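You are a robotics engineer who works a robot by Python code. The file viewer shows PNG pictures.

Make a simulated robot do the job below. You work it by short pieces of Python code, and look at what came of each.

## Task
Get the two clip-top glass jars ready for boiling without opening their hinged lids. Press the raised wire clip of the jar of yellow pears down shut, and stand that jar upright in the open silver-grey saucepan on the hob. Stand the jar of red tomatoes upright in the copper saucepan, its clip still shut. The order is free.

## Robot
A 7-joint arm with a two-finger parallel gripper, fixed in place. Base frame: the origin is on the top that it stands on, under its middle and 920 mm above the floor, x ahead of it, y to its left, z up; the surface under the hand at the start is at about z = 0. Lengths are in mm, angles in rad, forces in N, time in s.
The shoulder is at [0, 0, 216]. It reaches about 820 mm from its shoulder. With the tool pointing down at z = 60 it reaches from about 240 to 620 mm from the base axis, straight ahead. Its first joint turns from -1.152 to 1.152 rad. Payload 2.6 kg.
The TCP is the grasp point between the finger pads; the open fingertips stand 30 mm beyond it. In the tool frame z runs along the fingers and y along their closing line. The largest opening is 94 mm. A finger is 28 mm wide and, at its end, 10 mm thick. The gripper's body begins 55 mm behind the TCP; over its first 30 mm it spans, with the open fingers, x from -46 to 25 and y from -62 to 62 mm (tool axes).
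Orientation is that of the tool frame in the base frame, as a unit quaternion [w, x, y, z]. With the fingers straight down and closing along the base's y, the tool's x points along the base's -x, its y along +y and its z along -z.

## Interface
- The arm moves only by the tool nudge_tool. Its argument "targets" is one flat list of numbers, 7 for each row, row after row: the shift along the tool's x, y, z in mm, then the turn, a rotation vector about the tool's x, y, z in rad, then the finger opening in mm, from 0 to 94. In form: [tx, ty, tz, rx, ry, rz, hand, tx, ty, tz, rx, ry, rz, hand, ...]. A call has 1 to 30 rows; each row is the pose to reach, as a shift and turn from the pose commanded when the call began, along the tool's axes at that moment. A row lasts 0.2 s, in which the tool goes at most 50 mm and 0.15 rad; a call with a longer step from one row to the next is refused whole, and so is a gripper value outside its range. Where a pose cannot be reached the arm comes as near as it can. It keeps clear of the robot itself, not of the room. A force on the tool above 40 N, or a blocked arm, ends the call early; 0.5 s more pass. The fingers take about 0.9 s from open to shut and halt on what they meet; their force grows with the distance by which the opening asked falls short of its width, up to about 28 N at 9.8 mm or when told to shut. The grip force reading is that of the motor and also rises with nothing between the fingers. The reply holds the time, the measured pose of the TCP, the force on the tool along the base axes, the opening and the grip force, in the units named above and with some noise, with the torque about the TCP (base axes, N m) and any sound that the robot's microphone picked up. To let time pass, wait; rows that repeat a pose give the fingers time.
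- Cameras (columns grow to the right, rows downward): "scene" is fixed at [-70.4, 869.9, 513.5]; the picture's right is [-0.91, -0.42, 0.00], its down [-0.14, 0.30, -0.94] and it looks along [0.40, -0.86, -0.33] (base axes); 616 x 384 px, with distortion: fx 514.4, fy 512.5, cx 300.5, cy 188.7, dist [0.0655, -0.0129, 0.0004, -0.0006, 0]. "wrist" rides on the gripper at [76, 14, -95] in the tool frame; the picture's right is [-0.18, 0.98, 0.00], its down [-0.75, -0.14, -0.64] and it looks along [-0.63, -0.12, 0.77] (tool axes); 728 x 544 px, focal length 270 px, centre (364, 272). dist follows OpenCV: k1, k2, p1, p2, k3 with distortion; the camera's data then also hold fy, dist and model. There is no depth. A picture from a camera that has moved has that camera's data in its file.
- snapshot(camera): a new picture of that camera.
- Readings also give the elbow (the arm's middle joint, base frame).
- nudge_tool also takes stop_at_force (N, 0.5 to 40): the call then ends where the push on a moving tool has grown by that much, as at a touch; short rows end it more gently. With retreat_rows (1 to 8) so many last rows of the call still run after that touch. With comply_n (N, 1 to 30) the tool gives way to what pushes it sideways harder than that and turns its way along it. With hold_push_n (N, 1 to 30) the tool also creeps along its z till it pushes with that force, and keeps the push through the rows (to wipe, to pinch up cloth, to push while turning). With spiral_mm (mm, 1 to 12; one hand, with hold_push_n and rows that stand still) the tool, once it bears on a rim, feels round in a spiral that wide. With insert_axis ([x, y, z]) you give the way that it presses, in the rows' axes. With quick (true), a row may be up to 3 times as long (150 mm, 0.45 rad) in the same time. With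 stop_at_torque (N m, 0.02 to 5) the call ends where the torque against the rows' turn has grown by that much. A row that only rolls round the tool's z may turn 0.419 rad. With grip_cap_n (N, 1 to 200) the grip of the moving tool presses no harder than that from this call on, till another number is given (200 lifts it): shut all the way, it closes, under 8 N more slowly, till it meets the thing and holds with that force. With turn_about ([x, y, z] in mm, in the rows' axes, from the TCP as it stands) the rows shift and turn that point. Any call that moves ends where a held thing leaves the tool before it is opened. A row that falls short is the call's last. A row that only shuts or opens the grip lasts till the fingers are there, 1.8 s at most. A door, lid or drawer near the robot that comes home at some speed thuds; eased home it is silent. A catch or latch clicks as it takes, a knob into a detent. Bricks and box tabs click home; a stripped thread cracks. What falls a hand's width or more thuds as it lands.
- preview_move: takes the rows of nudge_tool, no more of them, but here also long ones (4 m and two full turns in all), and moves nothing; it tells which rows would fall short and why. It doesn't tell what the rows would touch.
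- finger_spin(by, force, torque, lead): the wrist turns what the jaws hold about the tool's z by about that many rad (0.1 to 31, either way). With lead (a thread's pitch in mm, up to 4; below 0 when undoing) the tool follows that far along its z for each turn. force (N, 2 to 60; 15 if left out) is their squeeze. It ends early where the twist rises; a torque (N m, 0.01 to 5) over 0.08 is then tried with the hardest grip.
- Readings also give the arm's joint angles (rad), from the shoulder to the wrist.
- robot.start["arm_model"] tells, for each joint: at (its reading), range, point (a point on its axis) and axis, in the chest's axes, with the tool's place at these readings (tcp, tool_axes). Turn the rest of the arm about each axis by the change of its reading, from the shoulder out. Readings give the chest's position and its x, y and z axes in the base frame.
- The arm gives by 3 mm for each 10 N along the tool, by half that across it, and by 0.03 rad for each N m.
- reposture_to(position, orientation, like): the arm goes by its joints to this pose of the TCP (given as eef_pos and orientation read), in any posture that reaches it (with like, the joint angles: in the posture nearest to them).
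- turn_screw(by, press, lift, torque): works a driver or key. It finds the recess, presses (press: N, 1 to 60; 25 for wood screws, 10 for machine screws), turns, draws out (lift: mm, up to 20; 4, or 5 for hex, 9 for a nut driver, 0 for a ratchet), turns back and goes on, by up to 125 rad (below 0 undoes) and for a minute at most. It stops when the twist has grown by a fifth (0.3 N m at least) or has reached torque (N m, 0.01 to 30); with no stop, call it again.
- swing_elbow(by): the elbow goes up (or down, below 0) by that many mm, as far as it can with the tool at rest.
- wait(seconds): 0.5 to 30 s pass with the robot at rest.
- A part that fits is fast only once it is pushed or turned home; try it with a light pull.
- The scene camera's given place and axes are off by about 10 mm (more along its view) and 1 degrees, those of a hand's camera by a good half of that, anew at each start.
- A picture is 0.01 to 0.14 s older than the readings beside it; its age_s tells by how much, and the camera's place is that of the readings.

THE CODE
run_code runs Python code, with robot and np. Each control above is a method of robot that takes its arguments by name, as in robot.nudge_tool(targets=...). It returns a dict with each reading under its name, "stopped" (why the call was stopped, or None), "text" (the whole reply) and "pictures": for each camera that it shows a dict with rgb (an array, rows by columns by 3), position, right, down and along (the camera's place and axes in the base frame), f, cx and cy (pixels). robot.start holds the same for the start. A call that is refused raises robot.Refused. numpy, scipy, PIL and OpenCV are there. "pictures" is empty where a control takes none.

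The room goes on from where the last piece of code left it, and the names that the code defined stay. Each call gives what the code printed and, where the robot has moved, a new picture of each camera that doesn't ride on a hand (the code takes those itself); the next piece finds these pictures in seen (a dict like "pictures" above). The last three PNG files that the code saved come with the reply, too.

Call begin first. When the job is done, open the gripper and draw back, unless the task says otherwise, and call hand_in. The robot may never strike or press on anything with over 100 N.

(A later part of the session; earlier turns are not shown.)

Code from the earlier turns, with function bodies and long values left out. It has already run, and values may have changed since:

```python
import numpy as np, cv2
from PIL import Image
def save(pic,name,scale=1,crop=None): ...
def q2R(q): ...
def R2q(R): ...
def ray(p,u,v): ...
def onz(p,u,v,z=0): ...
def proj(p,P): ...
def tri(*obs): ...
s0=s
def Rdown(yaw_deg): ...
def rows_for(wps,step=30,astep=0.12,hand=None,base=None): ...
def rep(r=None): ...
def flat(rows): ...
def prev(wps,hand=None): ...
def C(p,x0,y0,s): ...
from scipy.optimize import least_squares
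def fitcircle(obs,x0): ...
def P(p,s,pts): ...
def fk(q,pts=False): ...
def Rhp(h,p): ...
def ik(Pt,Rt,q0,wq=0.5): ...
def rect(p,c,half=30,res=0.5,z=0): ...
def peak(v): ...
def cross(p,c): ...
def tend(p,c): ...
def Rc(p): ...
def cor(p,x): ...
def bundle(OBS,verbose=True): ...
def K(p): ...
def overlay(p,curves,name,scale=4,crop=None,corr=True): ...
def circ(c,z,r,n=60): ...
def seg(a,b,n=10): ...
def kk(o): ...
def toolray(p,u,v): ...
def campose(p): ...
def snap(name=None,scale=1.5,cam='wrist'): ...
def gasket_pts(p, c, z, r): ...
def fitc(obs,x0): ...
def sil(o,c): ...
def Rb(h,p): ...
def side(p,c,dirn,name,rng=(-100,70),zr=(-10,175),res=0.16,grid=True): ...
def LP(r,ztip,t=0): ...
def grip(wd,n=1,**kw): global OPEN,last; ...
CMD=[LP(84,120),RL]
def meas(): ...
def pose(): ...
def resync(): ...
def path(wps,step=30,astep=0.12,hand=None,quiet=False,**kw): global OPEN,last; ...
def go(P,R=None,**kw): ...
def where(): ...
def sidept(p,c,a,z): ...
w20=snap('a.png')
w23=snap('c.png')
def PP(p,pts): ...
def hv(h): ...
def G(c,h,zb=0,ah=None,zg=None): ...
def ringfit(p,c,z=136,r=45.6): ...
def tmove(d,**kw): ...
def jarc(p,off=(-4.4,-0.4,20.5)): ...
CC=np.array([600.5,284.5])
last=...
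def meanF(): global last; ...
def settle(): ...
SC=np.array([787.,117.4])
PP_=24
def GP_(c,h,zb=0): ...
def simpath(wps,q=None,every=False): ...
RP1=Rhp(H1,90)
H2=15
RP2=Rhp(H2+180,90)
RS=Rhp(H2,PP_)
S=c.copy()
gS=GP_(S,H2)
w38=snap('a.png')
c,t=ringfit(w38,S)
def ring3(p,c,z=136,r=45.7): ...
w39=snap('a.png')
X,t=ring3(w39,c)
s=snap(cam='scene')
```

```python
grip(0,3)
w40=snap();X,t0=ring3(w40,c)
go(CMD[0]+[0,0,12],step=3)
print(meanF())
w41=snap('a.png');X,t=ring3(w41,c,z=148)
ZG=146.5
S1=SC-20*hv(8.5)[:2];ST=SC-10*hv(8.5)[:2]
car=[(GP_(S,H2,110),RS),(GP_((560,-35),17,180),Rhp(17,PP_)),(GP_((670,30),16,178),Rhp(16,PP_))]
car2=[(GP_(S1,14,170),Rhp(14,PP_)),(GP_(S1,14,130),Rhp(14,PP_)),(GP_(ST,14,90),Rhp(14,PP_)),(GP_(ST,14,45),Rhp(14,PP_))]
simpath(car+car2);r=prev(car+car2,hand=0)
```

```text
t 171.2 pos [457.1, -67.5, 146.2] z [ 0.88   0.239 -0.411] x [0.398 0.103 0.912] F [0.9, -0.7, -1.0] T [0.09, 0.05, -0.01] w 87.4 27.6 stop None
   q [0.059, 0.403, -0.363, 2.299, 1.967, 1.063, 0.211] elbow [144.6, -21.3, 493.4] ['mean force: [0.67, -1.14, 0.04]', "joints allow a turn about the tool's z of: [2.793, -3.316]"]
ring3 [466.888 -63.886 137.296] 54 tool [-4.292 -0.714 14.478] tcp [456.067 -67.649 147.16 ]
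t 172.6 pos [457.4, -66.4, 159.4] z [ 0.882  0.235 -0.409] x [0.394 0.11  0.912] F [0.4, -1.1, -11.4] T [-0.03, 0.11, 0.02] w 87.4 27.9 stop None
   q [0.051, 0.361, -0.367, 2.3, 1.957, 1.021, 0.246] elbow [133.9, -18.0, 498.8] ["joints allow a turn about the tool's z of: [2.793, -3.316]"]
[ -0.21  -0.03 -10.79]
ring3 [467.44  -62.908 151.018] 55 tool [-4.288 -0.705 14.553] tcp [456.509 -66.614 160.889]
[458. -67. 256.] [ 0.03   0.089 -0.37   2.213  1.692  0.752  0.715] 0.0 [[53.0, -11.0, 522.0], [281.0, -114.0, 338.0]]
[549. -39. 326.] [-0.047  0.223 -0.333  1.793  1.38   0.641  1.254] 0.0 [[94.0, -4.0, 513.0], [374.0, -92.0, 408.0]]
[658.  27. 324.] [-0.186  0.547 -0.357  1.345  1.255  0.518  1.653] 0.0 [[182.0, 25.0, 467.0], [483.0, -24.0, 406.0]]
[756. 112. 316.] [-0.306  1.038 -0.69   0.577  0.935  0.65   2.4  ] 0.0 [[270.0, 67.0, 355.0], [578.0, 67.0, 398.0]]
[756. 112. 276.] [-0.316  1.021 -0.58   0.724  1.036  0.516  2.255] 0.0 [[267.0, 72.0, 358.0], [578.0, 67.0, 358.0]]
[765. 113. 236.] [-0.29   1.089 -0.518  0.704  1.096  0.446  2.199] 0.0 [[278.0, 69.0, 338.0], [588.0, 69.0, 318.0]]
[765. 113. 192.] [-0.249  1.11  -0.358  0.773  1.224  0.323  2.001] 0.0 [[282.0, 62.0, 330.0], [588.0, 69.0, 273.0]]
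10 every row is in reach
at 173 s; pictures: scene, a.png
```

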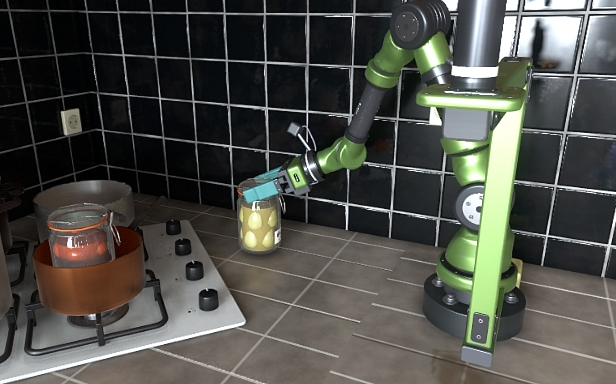

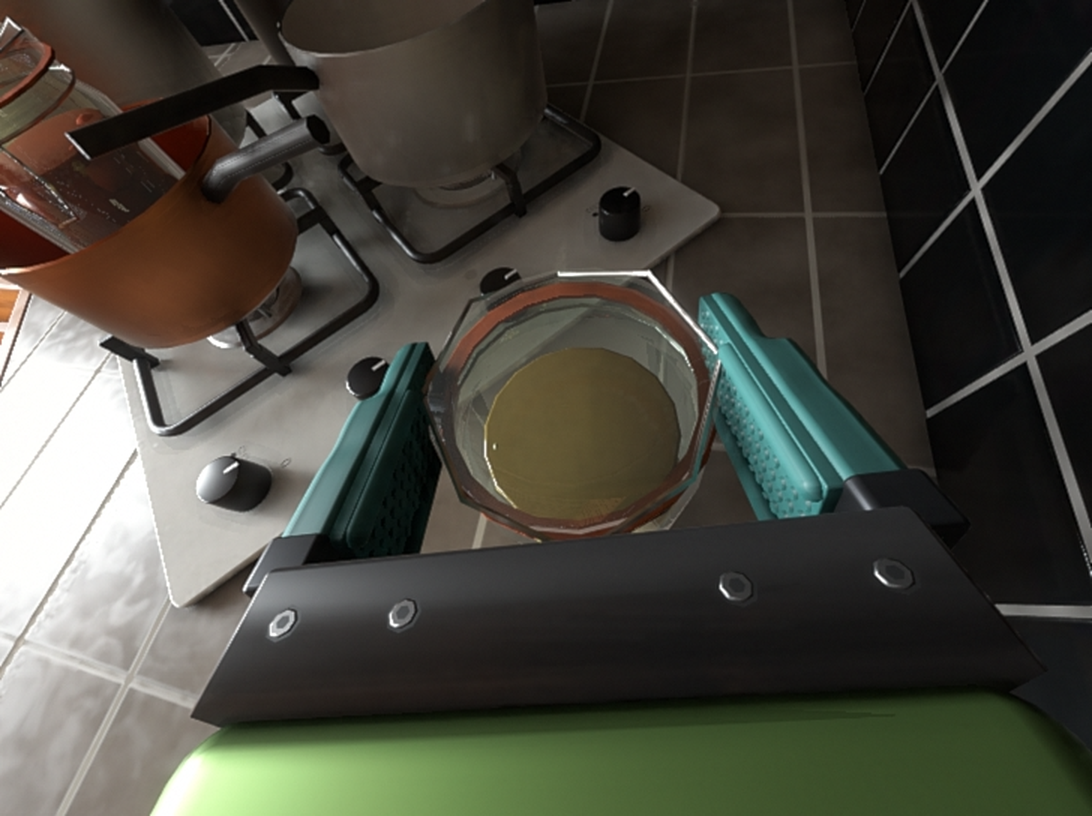

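```python
path(car,step=12,astep=0.05)
robot.wait(seconds=0.5)
OFF=(-4.3,-0.5,14.5)
w42=snap('a.png');X=jarc(w42,OFF);X,t=ring3(w42,X[:2],z=X[2])
s=snap(cam='scene');save(s,'b.png',4,(20,50,270,300))
```

```text
t 180.1 pos [658.7, 26.4, 322.6] z [ 0.877  0.256 -0.407] x [0.39  0.115 0.914] F [-0.7, 0.6, -11.4] T [-0.09, 0.11, -0.01] w 87.4 27.7 stop None
   q [-0.166, 0.545, -0.326, 1.347, 1.25, 0.508, 1.648] elbow [180.9, 21.5, 465.8] ["joints allow a turn about the tool's z of: [1.396, -6.283]"]
ring3 [668.067  31.125 315.652] 39 tool [-4.115 -0.89  14.091] tcp [657.579  27.136 325.159]
at 181 s; pictures: scene, a.png, b.png
```

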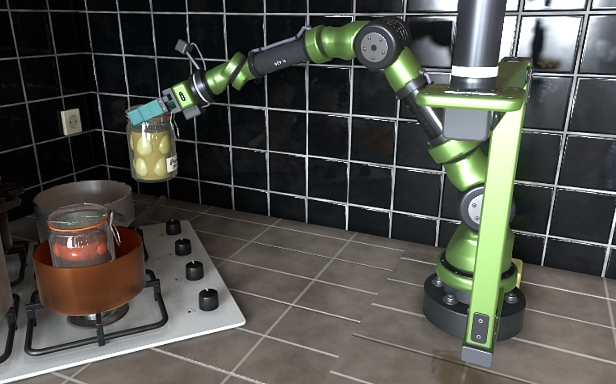

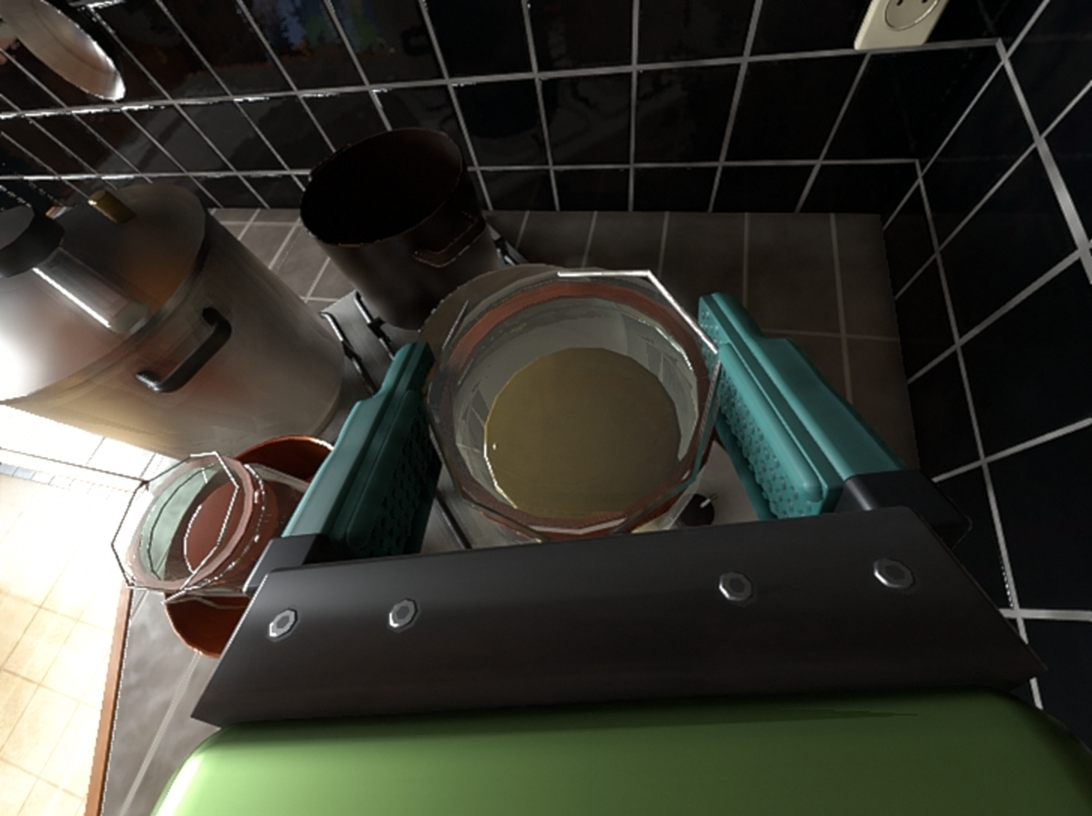

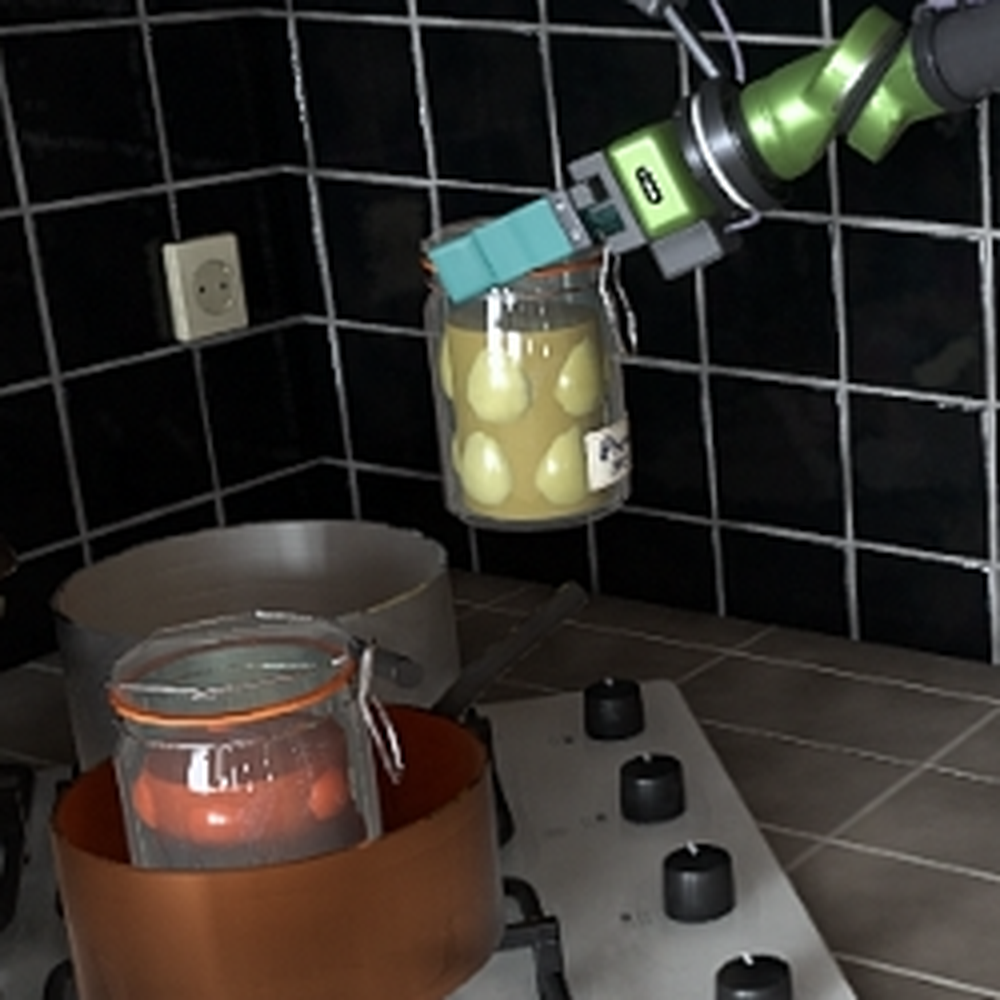

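```python
Xh,e=tri(*(PP(w20,[(585,50)])+PP(w23,[(440,200)])+PP(w42,[(440,263)])));print(Xh,e,np.linalg.norm(Xh[:2]-SC))
Xh2,e=tri(*(PP(w23,[(482,148)])+PP(w42,[(481,222)])));print(Xh2,e,np.linalg.norm(Xh2[:2]-SC))
if min(np.linalg.norm(Xh[:2]-ST),np.linalg.norm(Xh2[:2]-ST))>85:
    path([(GP_(S1,14,172),Rhp(14,PP_))],step=8,astep=0.05,stop_at_force=5)
robot.wait(seconds=0.5)
w43=snap();X=jarc(w43,OFF);print(X,X[:2]-SC)
overlay(w43,[circ(SC,147.5,93.4,90),circ(X[:2],147.5,48)],'a.png',3,(200,100,600,400))
s=snap(cam='scene');save(s,'b.png',4,(0,50,250,300))
```

```text
[859.409 205.382 167.451] [0.4, 1.6, 1.9] 113.94725380546805
[894.897 170.478 182.139] [0.7, 0.7] 120.24588672384965
t 186.4 pos [755.7, 113.3, 315.8] z [ 0.885  0.226 -0.407] x [0.395 0.097 0.914] F [-0.5, -0.3, -10.8] T [-0.01, 0.12, -0.02] w 87.4 27.7 stop None
   q [-0.3, 1.031, -0.654, 0.581, 0.909, 0.642, 2.403] elbow [270.5, 65.3, 356.4] ["joints allow a turn about the tool's z of: [0.698, -5.934]"]
[765.826 115.916 306.004] [-21.174  -1.484]
at 187 s; pictures: scene, a.png, b.png
```

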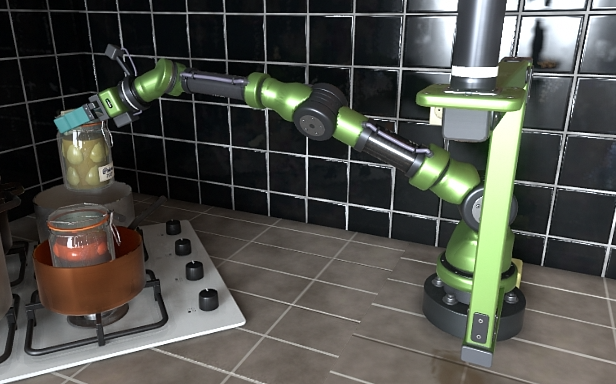

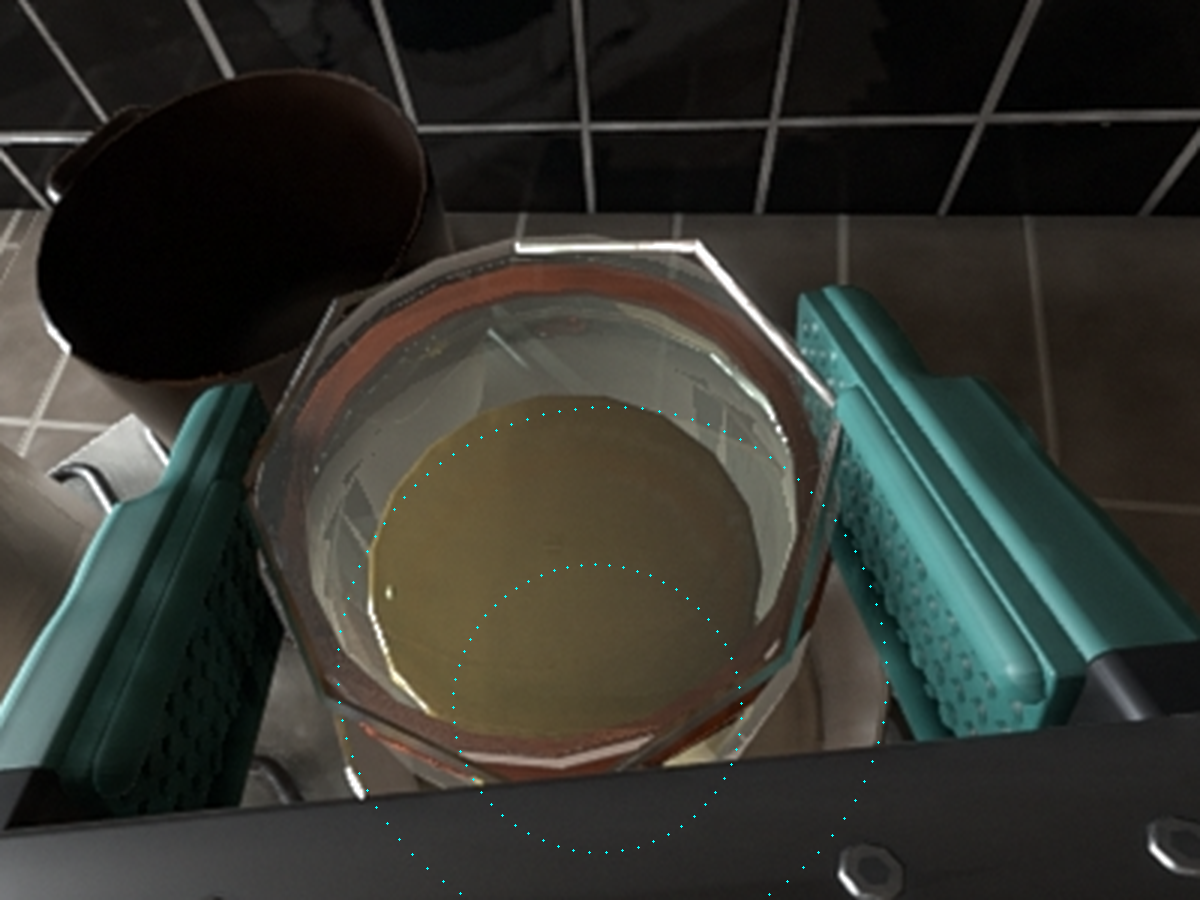

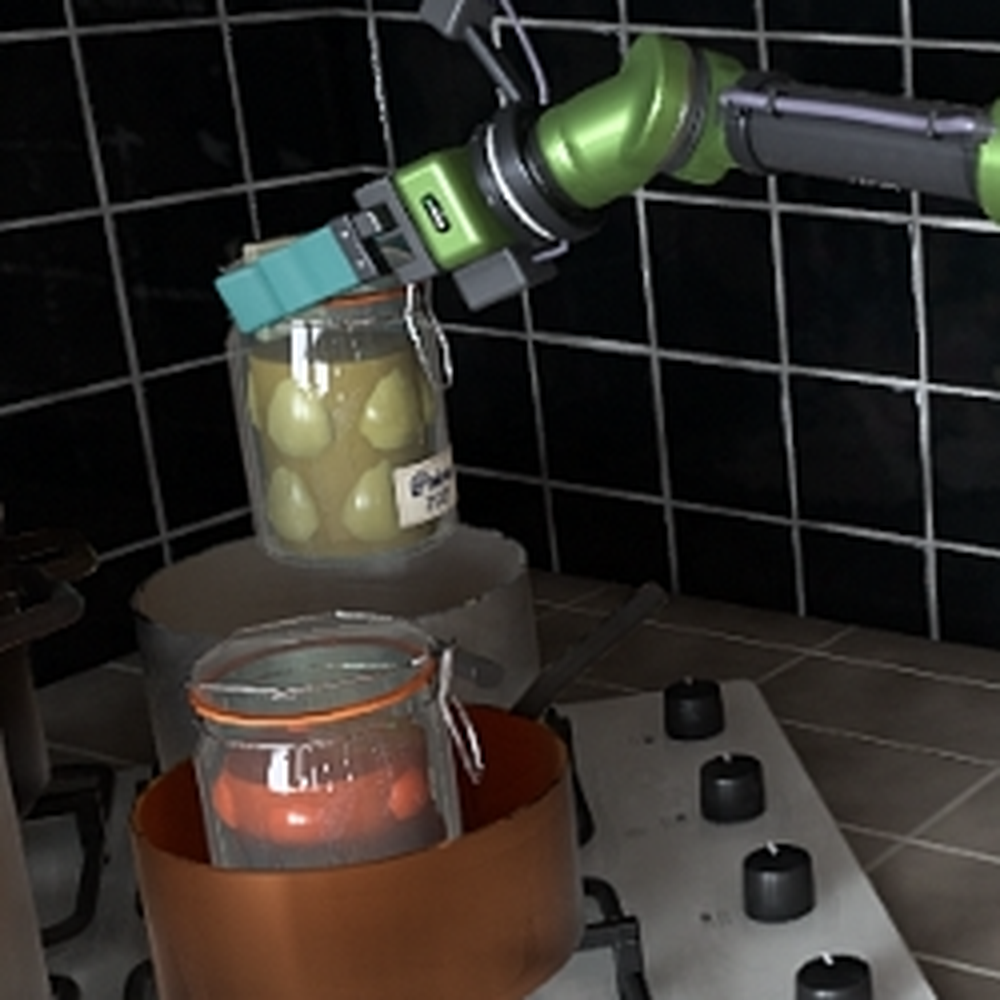

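```python
ST=SC-6*hv(8.5)[:2]
path([(GP_(S1,14,140),Rhp(14,PP_)),(GP_(ST,14,100),Rhp(14,PP_)),(GP_(ST,14,68),Rhp(14,PP_))],step=8,stop_at_force=4)
p=snap();X=jarc(p,OFF);print(X,X[:2]-SC,'bottom',X[2]-137)
if not last['stopped']:
    go(CMD[0]+[0,0,-24],step=1.5,stop_at_force=6)
    print(meanF())
    p=snap();X=jarc(p,OFF);print(X,X[:2]-SC,'bottom',X[2]-137)
save(p,'a.png',1.5)
s=snap(cam='scene');save(s,'b.png',4,(0,50,250,300))
```

```text
t 191.6 pos [769.6, 113.3, 212.7] z [ 0.883  0.225 -0.411] x [0.399 0.1   0.912] F [0.9, 0.3, -10.3] T [-0.02, 0.14, -0.01] w 87.4 28.2 stop None
   q [-0.26, 1.119, -0.431, 0.698, 1.087, 0.396, 2.166] elbow [282.4, 62.1, 328.7] ["joints allow a turn about the tool's z of: [0.873, -6.283]"]
[779.109 116.692 202.861] [-7.891 -0.708] bottom 65.86087528351612
!! stopped/short
t 194.6 pos [767.8, 113.4, 199.2] z [ 0.882  0.226 -0.413] x [0.402 0.098 0.911] F [0.4, -1.0, -6.9] T [0.0, 0.2, -0.01] w 87.4 27.9 stop stopped in row 13: the force on the tool changed by as much as was asked; the commanded pose now lies on the row's line, as far along as the tool got
   q [-0.248, 1.115, -0.372, 0.735, 1.126, 0.353, 2.1] elbow [284.1, 60.8, 330.9] ["joints allow a turn about the tool's z of: [0.873, -6.283]", "stopped in row 13: the force on the tool changed by as much as was asked; the commanded pose now lies on the row's line, as far along as the tool got"]
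[-0.23 -0.4  -7.1 ]
[778.162 117.332 189.369] [-8.838 -0.068] bottom 52.36871125015486
at 196 s; pictures: scene, a.png, b.png
```

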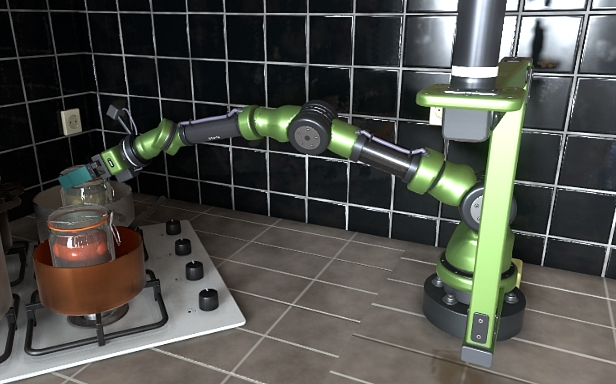

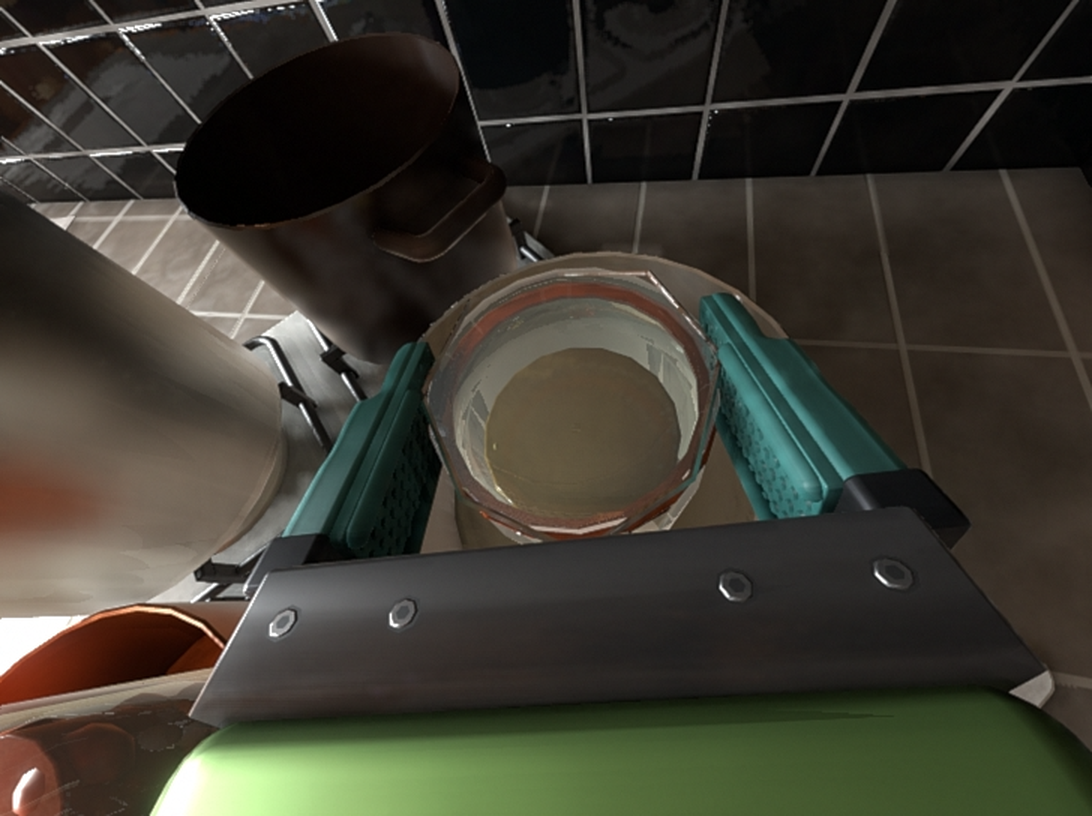

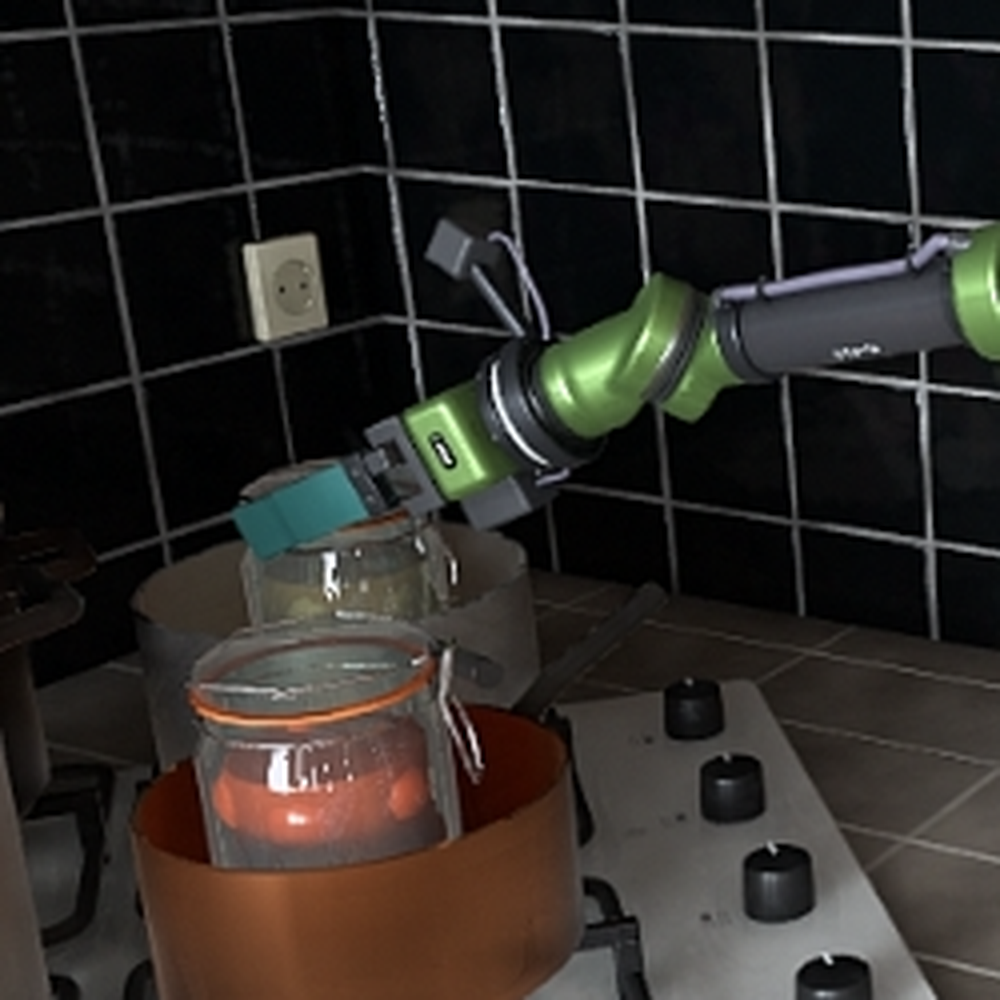

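```python
if settle():
    grip(94,3)
    w44=snap();X,t=ring3(w44,X[:2],z=189)
    tmove((14,0,-62),step=5,stop_at_force=3)
    if not last['stopped']:
        go((680,95,320),Rhp(14,30),step=15)
    w45=snap('a.png')
```

```text
F [-0.59 -0.15 -6.89] [0.04, 0.21, 0.02]
F [ 0.78 -0.03 -4.88] [0.07, 0.19, -0.01]
F [ 0.75  0.26 -3.76] [0.08, 0.19, 0.0]
F [ 0.95  0.13 -1.97] [0.08, 0.04, 0.0]
t 201.9 pos [767.3, 113.9, 196.5] z [ 0.885  0.221 -0.41 ] x [0.397 0.103 0.912] F [0.8, -0.6, -1.0] T [0.05, 0.02, -0.01] w 94.2 0.1 stop None
   q [-0.246, 1.117, -0.361, 0.738, 1.133, 0.339, 2.086] elbow [283.1, 60.6, 331.5] ['mean force: [0.14, 0.05, -0.75]', "joints allow a turn about the tool's z of: [1.047, -6.283]"]
ring3 [778.063 115.887 189.553] 45 tool [-3.255 -0.375 13.946] tcp [767.103 112.766 198.234]
t 204.9 pos [720.4, 102.9, 233.0] z [ 0.885  0.222 -0.409] x [0.395 0.105 0.913] F [0.3, 0.4, 0.6] T [-0.04, -0.02, 0.01] w 94.2 0.1 stop None
   q [-0.162, 0.836, -0.105, 1.112, 1.297, 0.204, 1.751] elbow [245.6, 37.3, 406.5] ["joints allow a turn about the tool's z of: [1.222, -6.283]"]
t 206.6 pos [680.9, 96.3, 318.9] z [ 0.846  0.208 -0.491] x [0.475 0.124 0.871] F [-0.2, 0.1, 0.7] T [0.03, 0.03, 0.0] w 94.2 0.1 stop None
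   q [-0.41, 0.682, -0.545, 1.134, 0.866, 0.543, 2.218] elbow [202.2, 71.2, 441.4] ["joints allow a turn about the tool's z of: [0.873, -6.283]"]
at 207 s; pictures: scene, a.png
```

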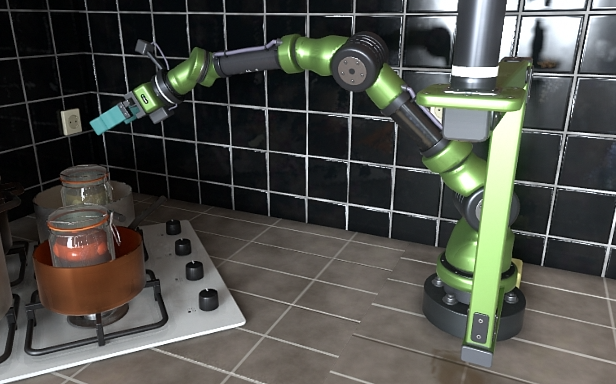

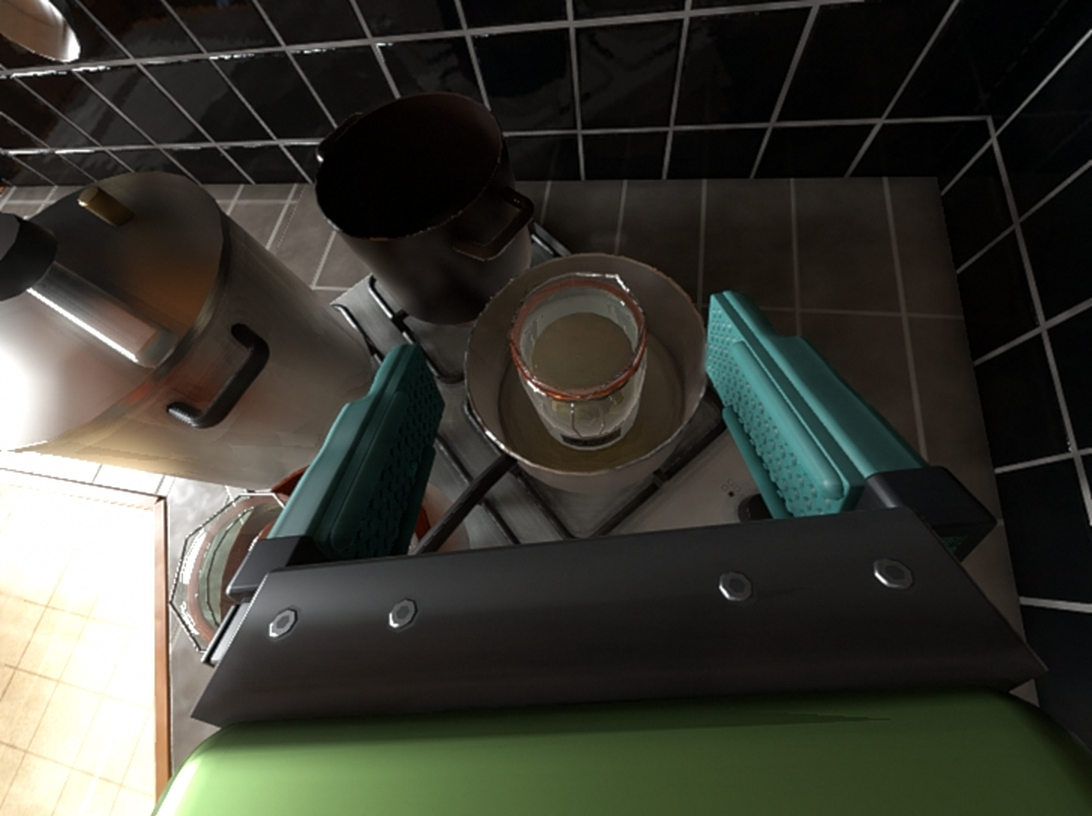

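```python
go((500,130,340),Rhp(28,40),step=25)
last=robot.wait(seconds=3)
w46=snap()
overlay(w46,[circ(SC,147.5,93.4,70),circ(CC,137.6,83.5,70)],'a.png',2.6,(200,0,680,330))
save(w45,'c.png',6,(310,160,480,330))
s=snap(cam='scene')
Image.fromarray(np.hstack([cv2.resize(np.ascontiguousarray(x['rgb'][150:345,10:230]),None,fx=3.5,fy=3.5,interpolation=cv2.INTER_CUBIC) for x in (s0,s)])).save('b.png')
```

```text
t 208.6 pos [500.5, 131.4, 337.0] z [ 0.687  0.353 -0.635] x [0.557 0.305 0.772] F [-0.9, 0.6, -0.6] T [0.0, 0.03, -0.02] w 94.2 0.2 stop None
   q [-0.681, 0.133, -0.567, 1.733, 0.517, 0.616, 2.187] elbow [59.5, 27.0, 517.4] ["joints allow a turn about the tool's z of: [0.873, -5.236]"]
at 212 s; pictures: scene, a.png, c.png, b.png
```

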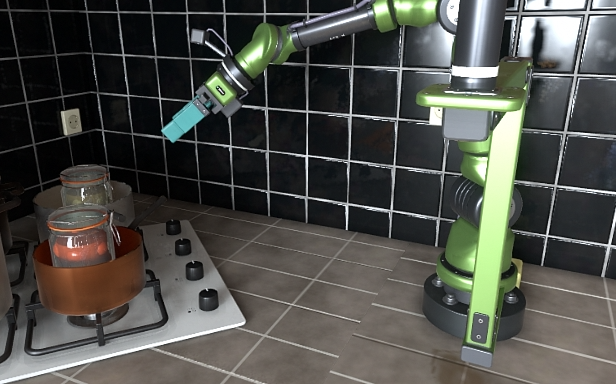

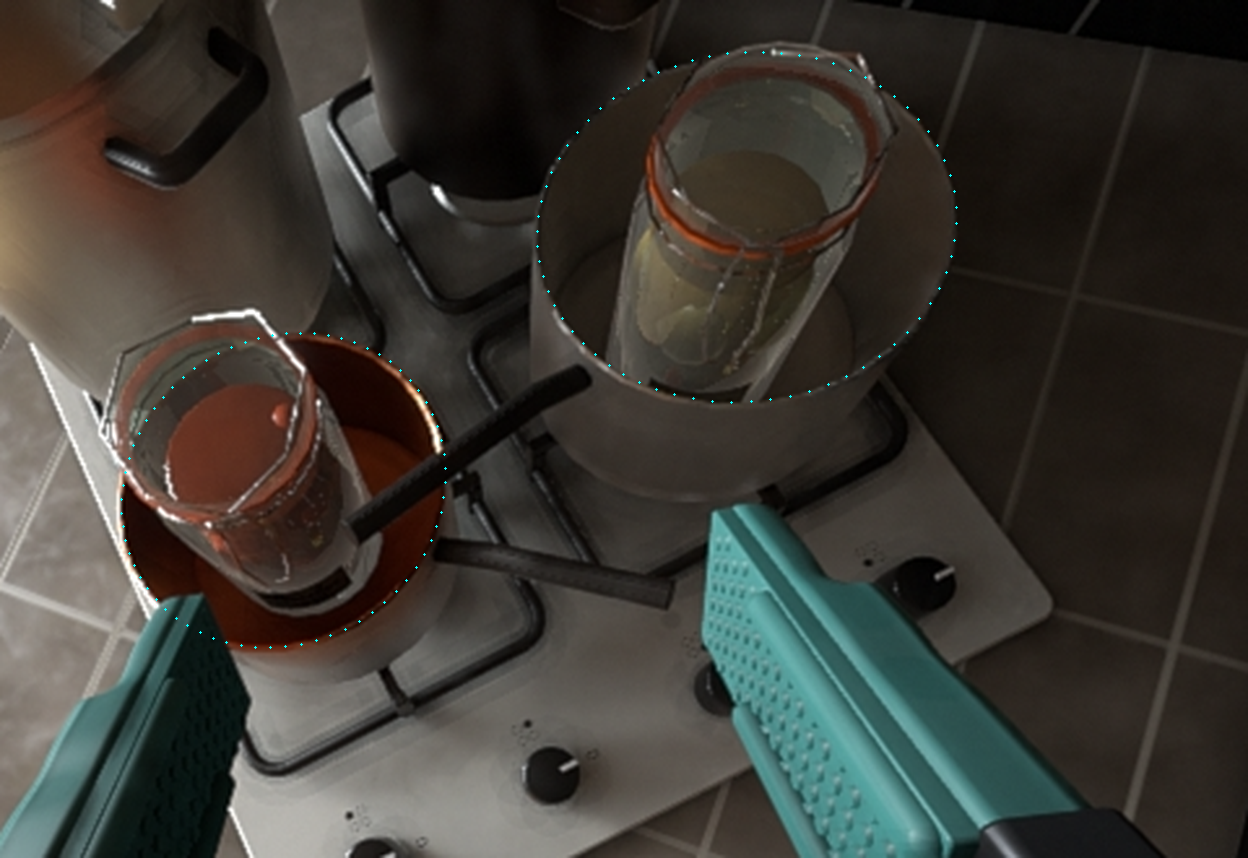

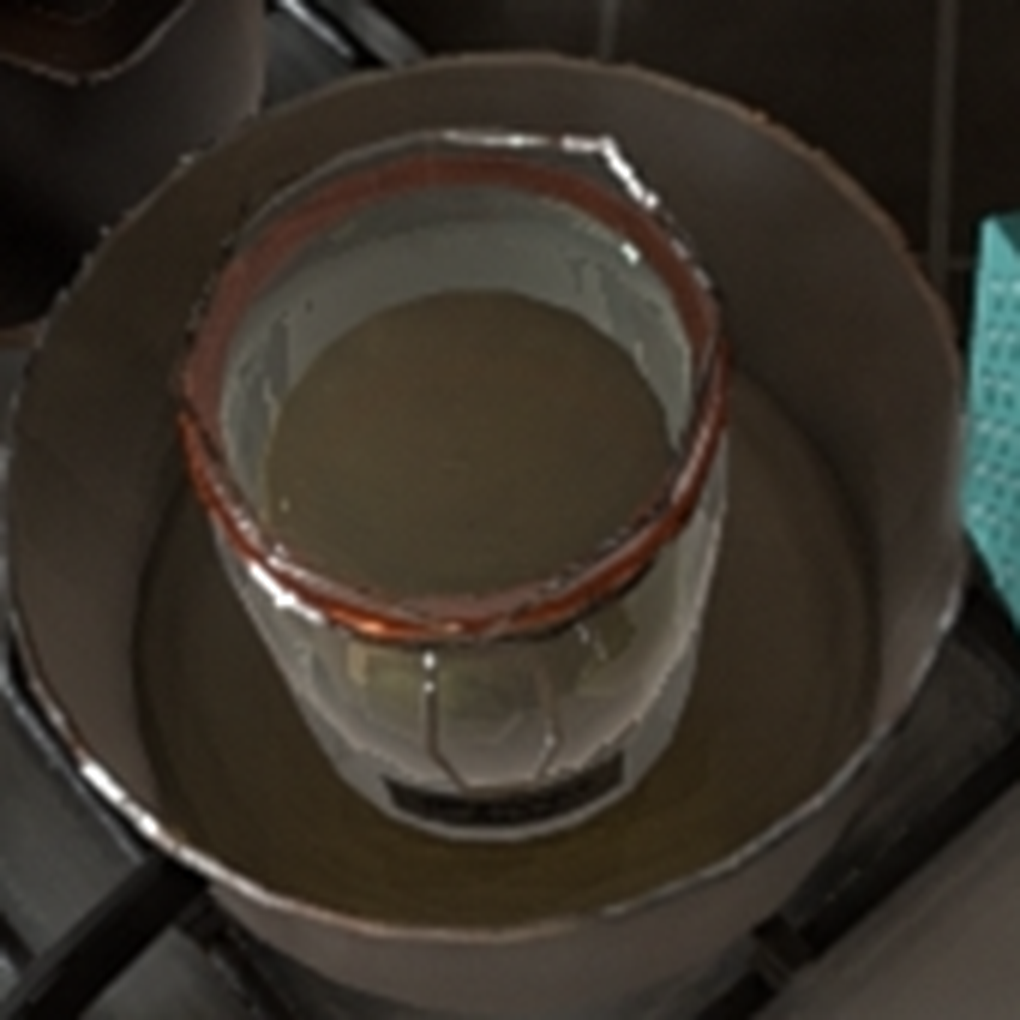

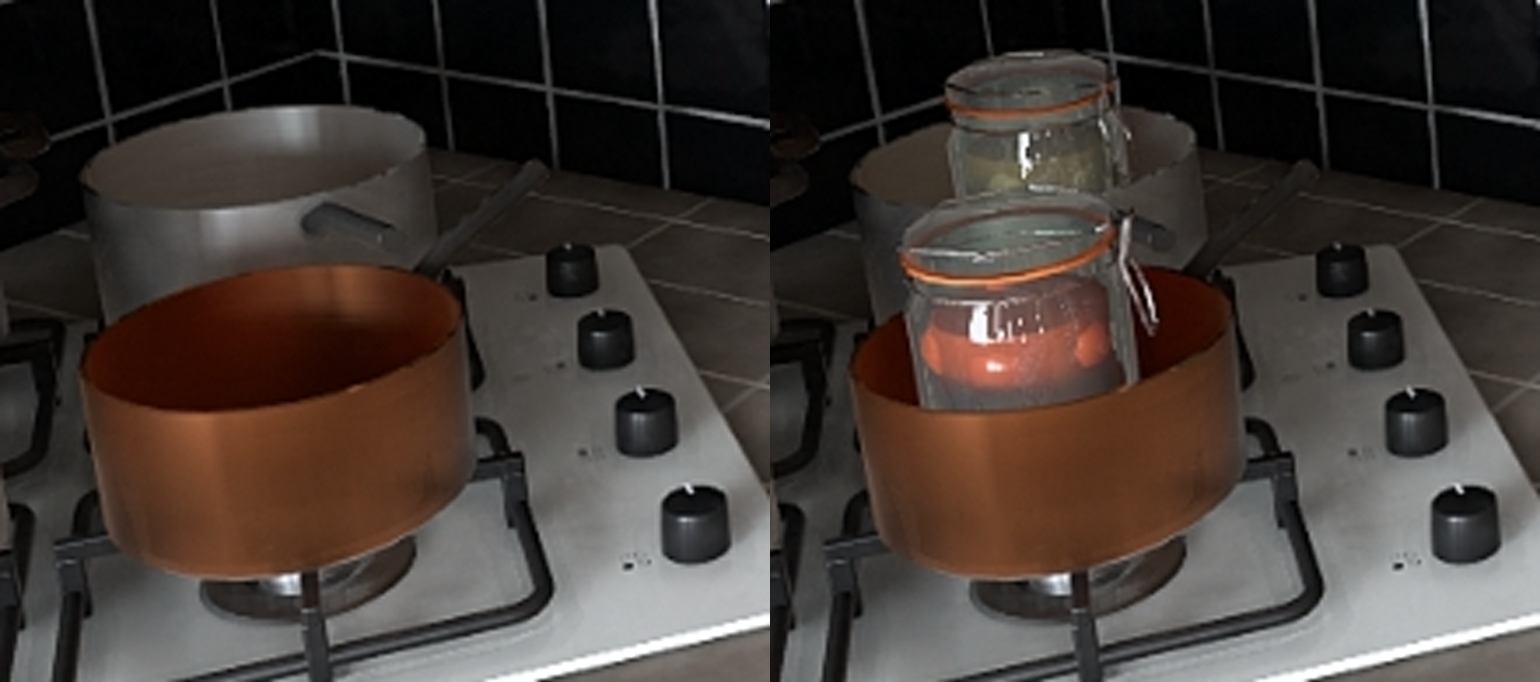

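Request:
hand_in()

```text
Handed in.
```

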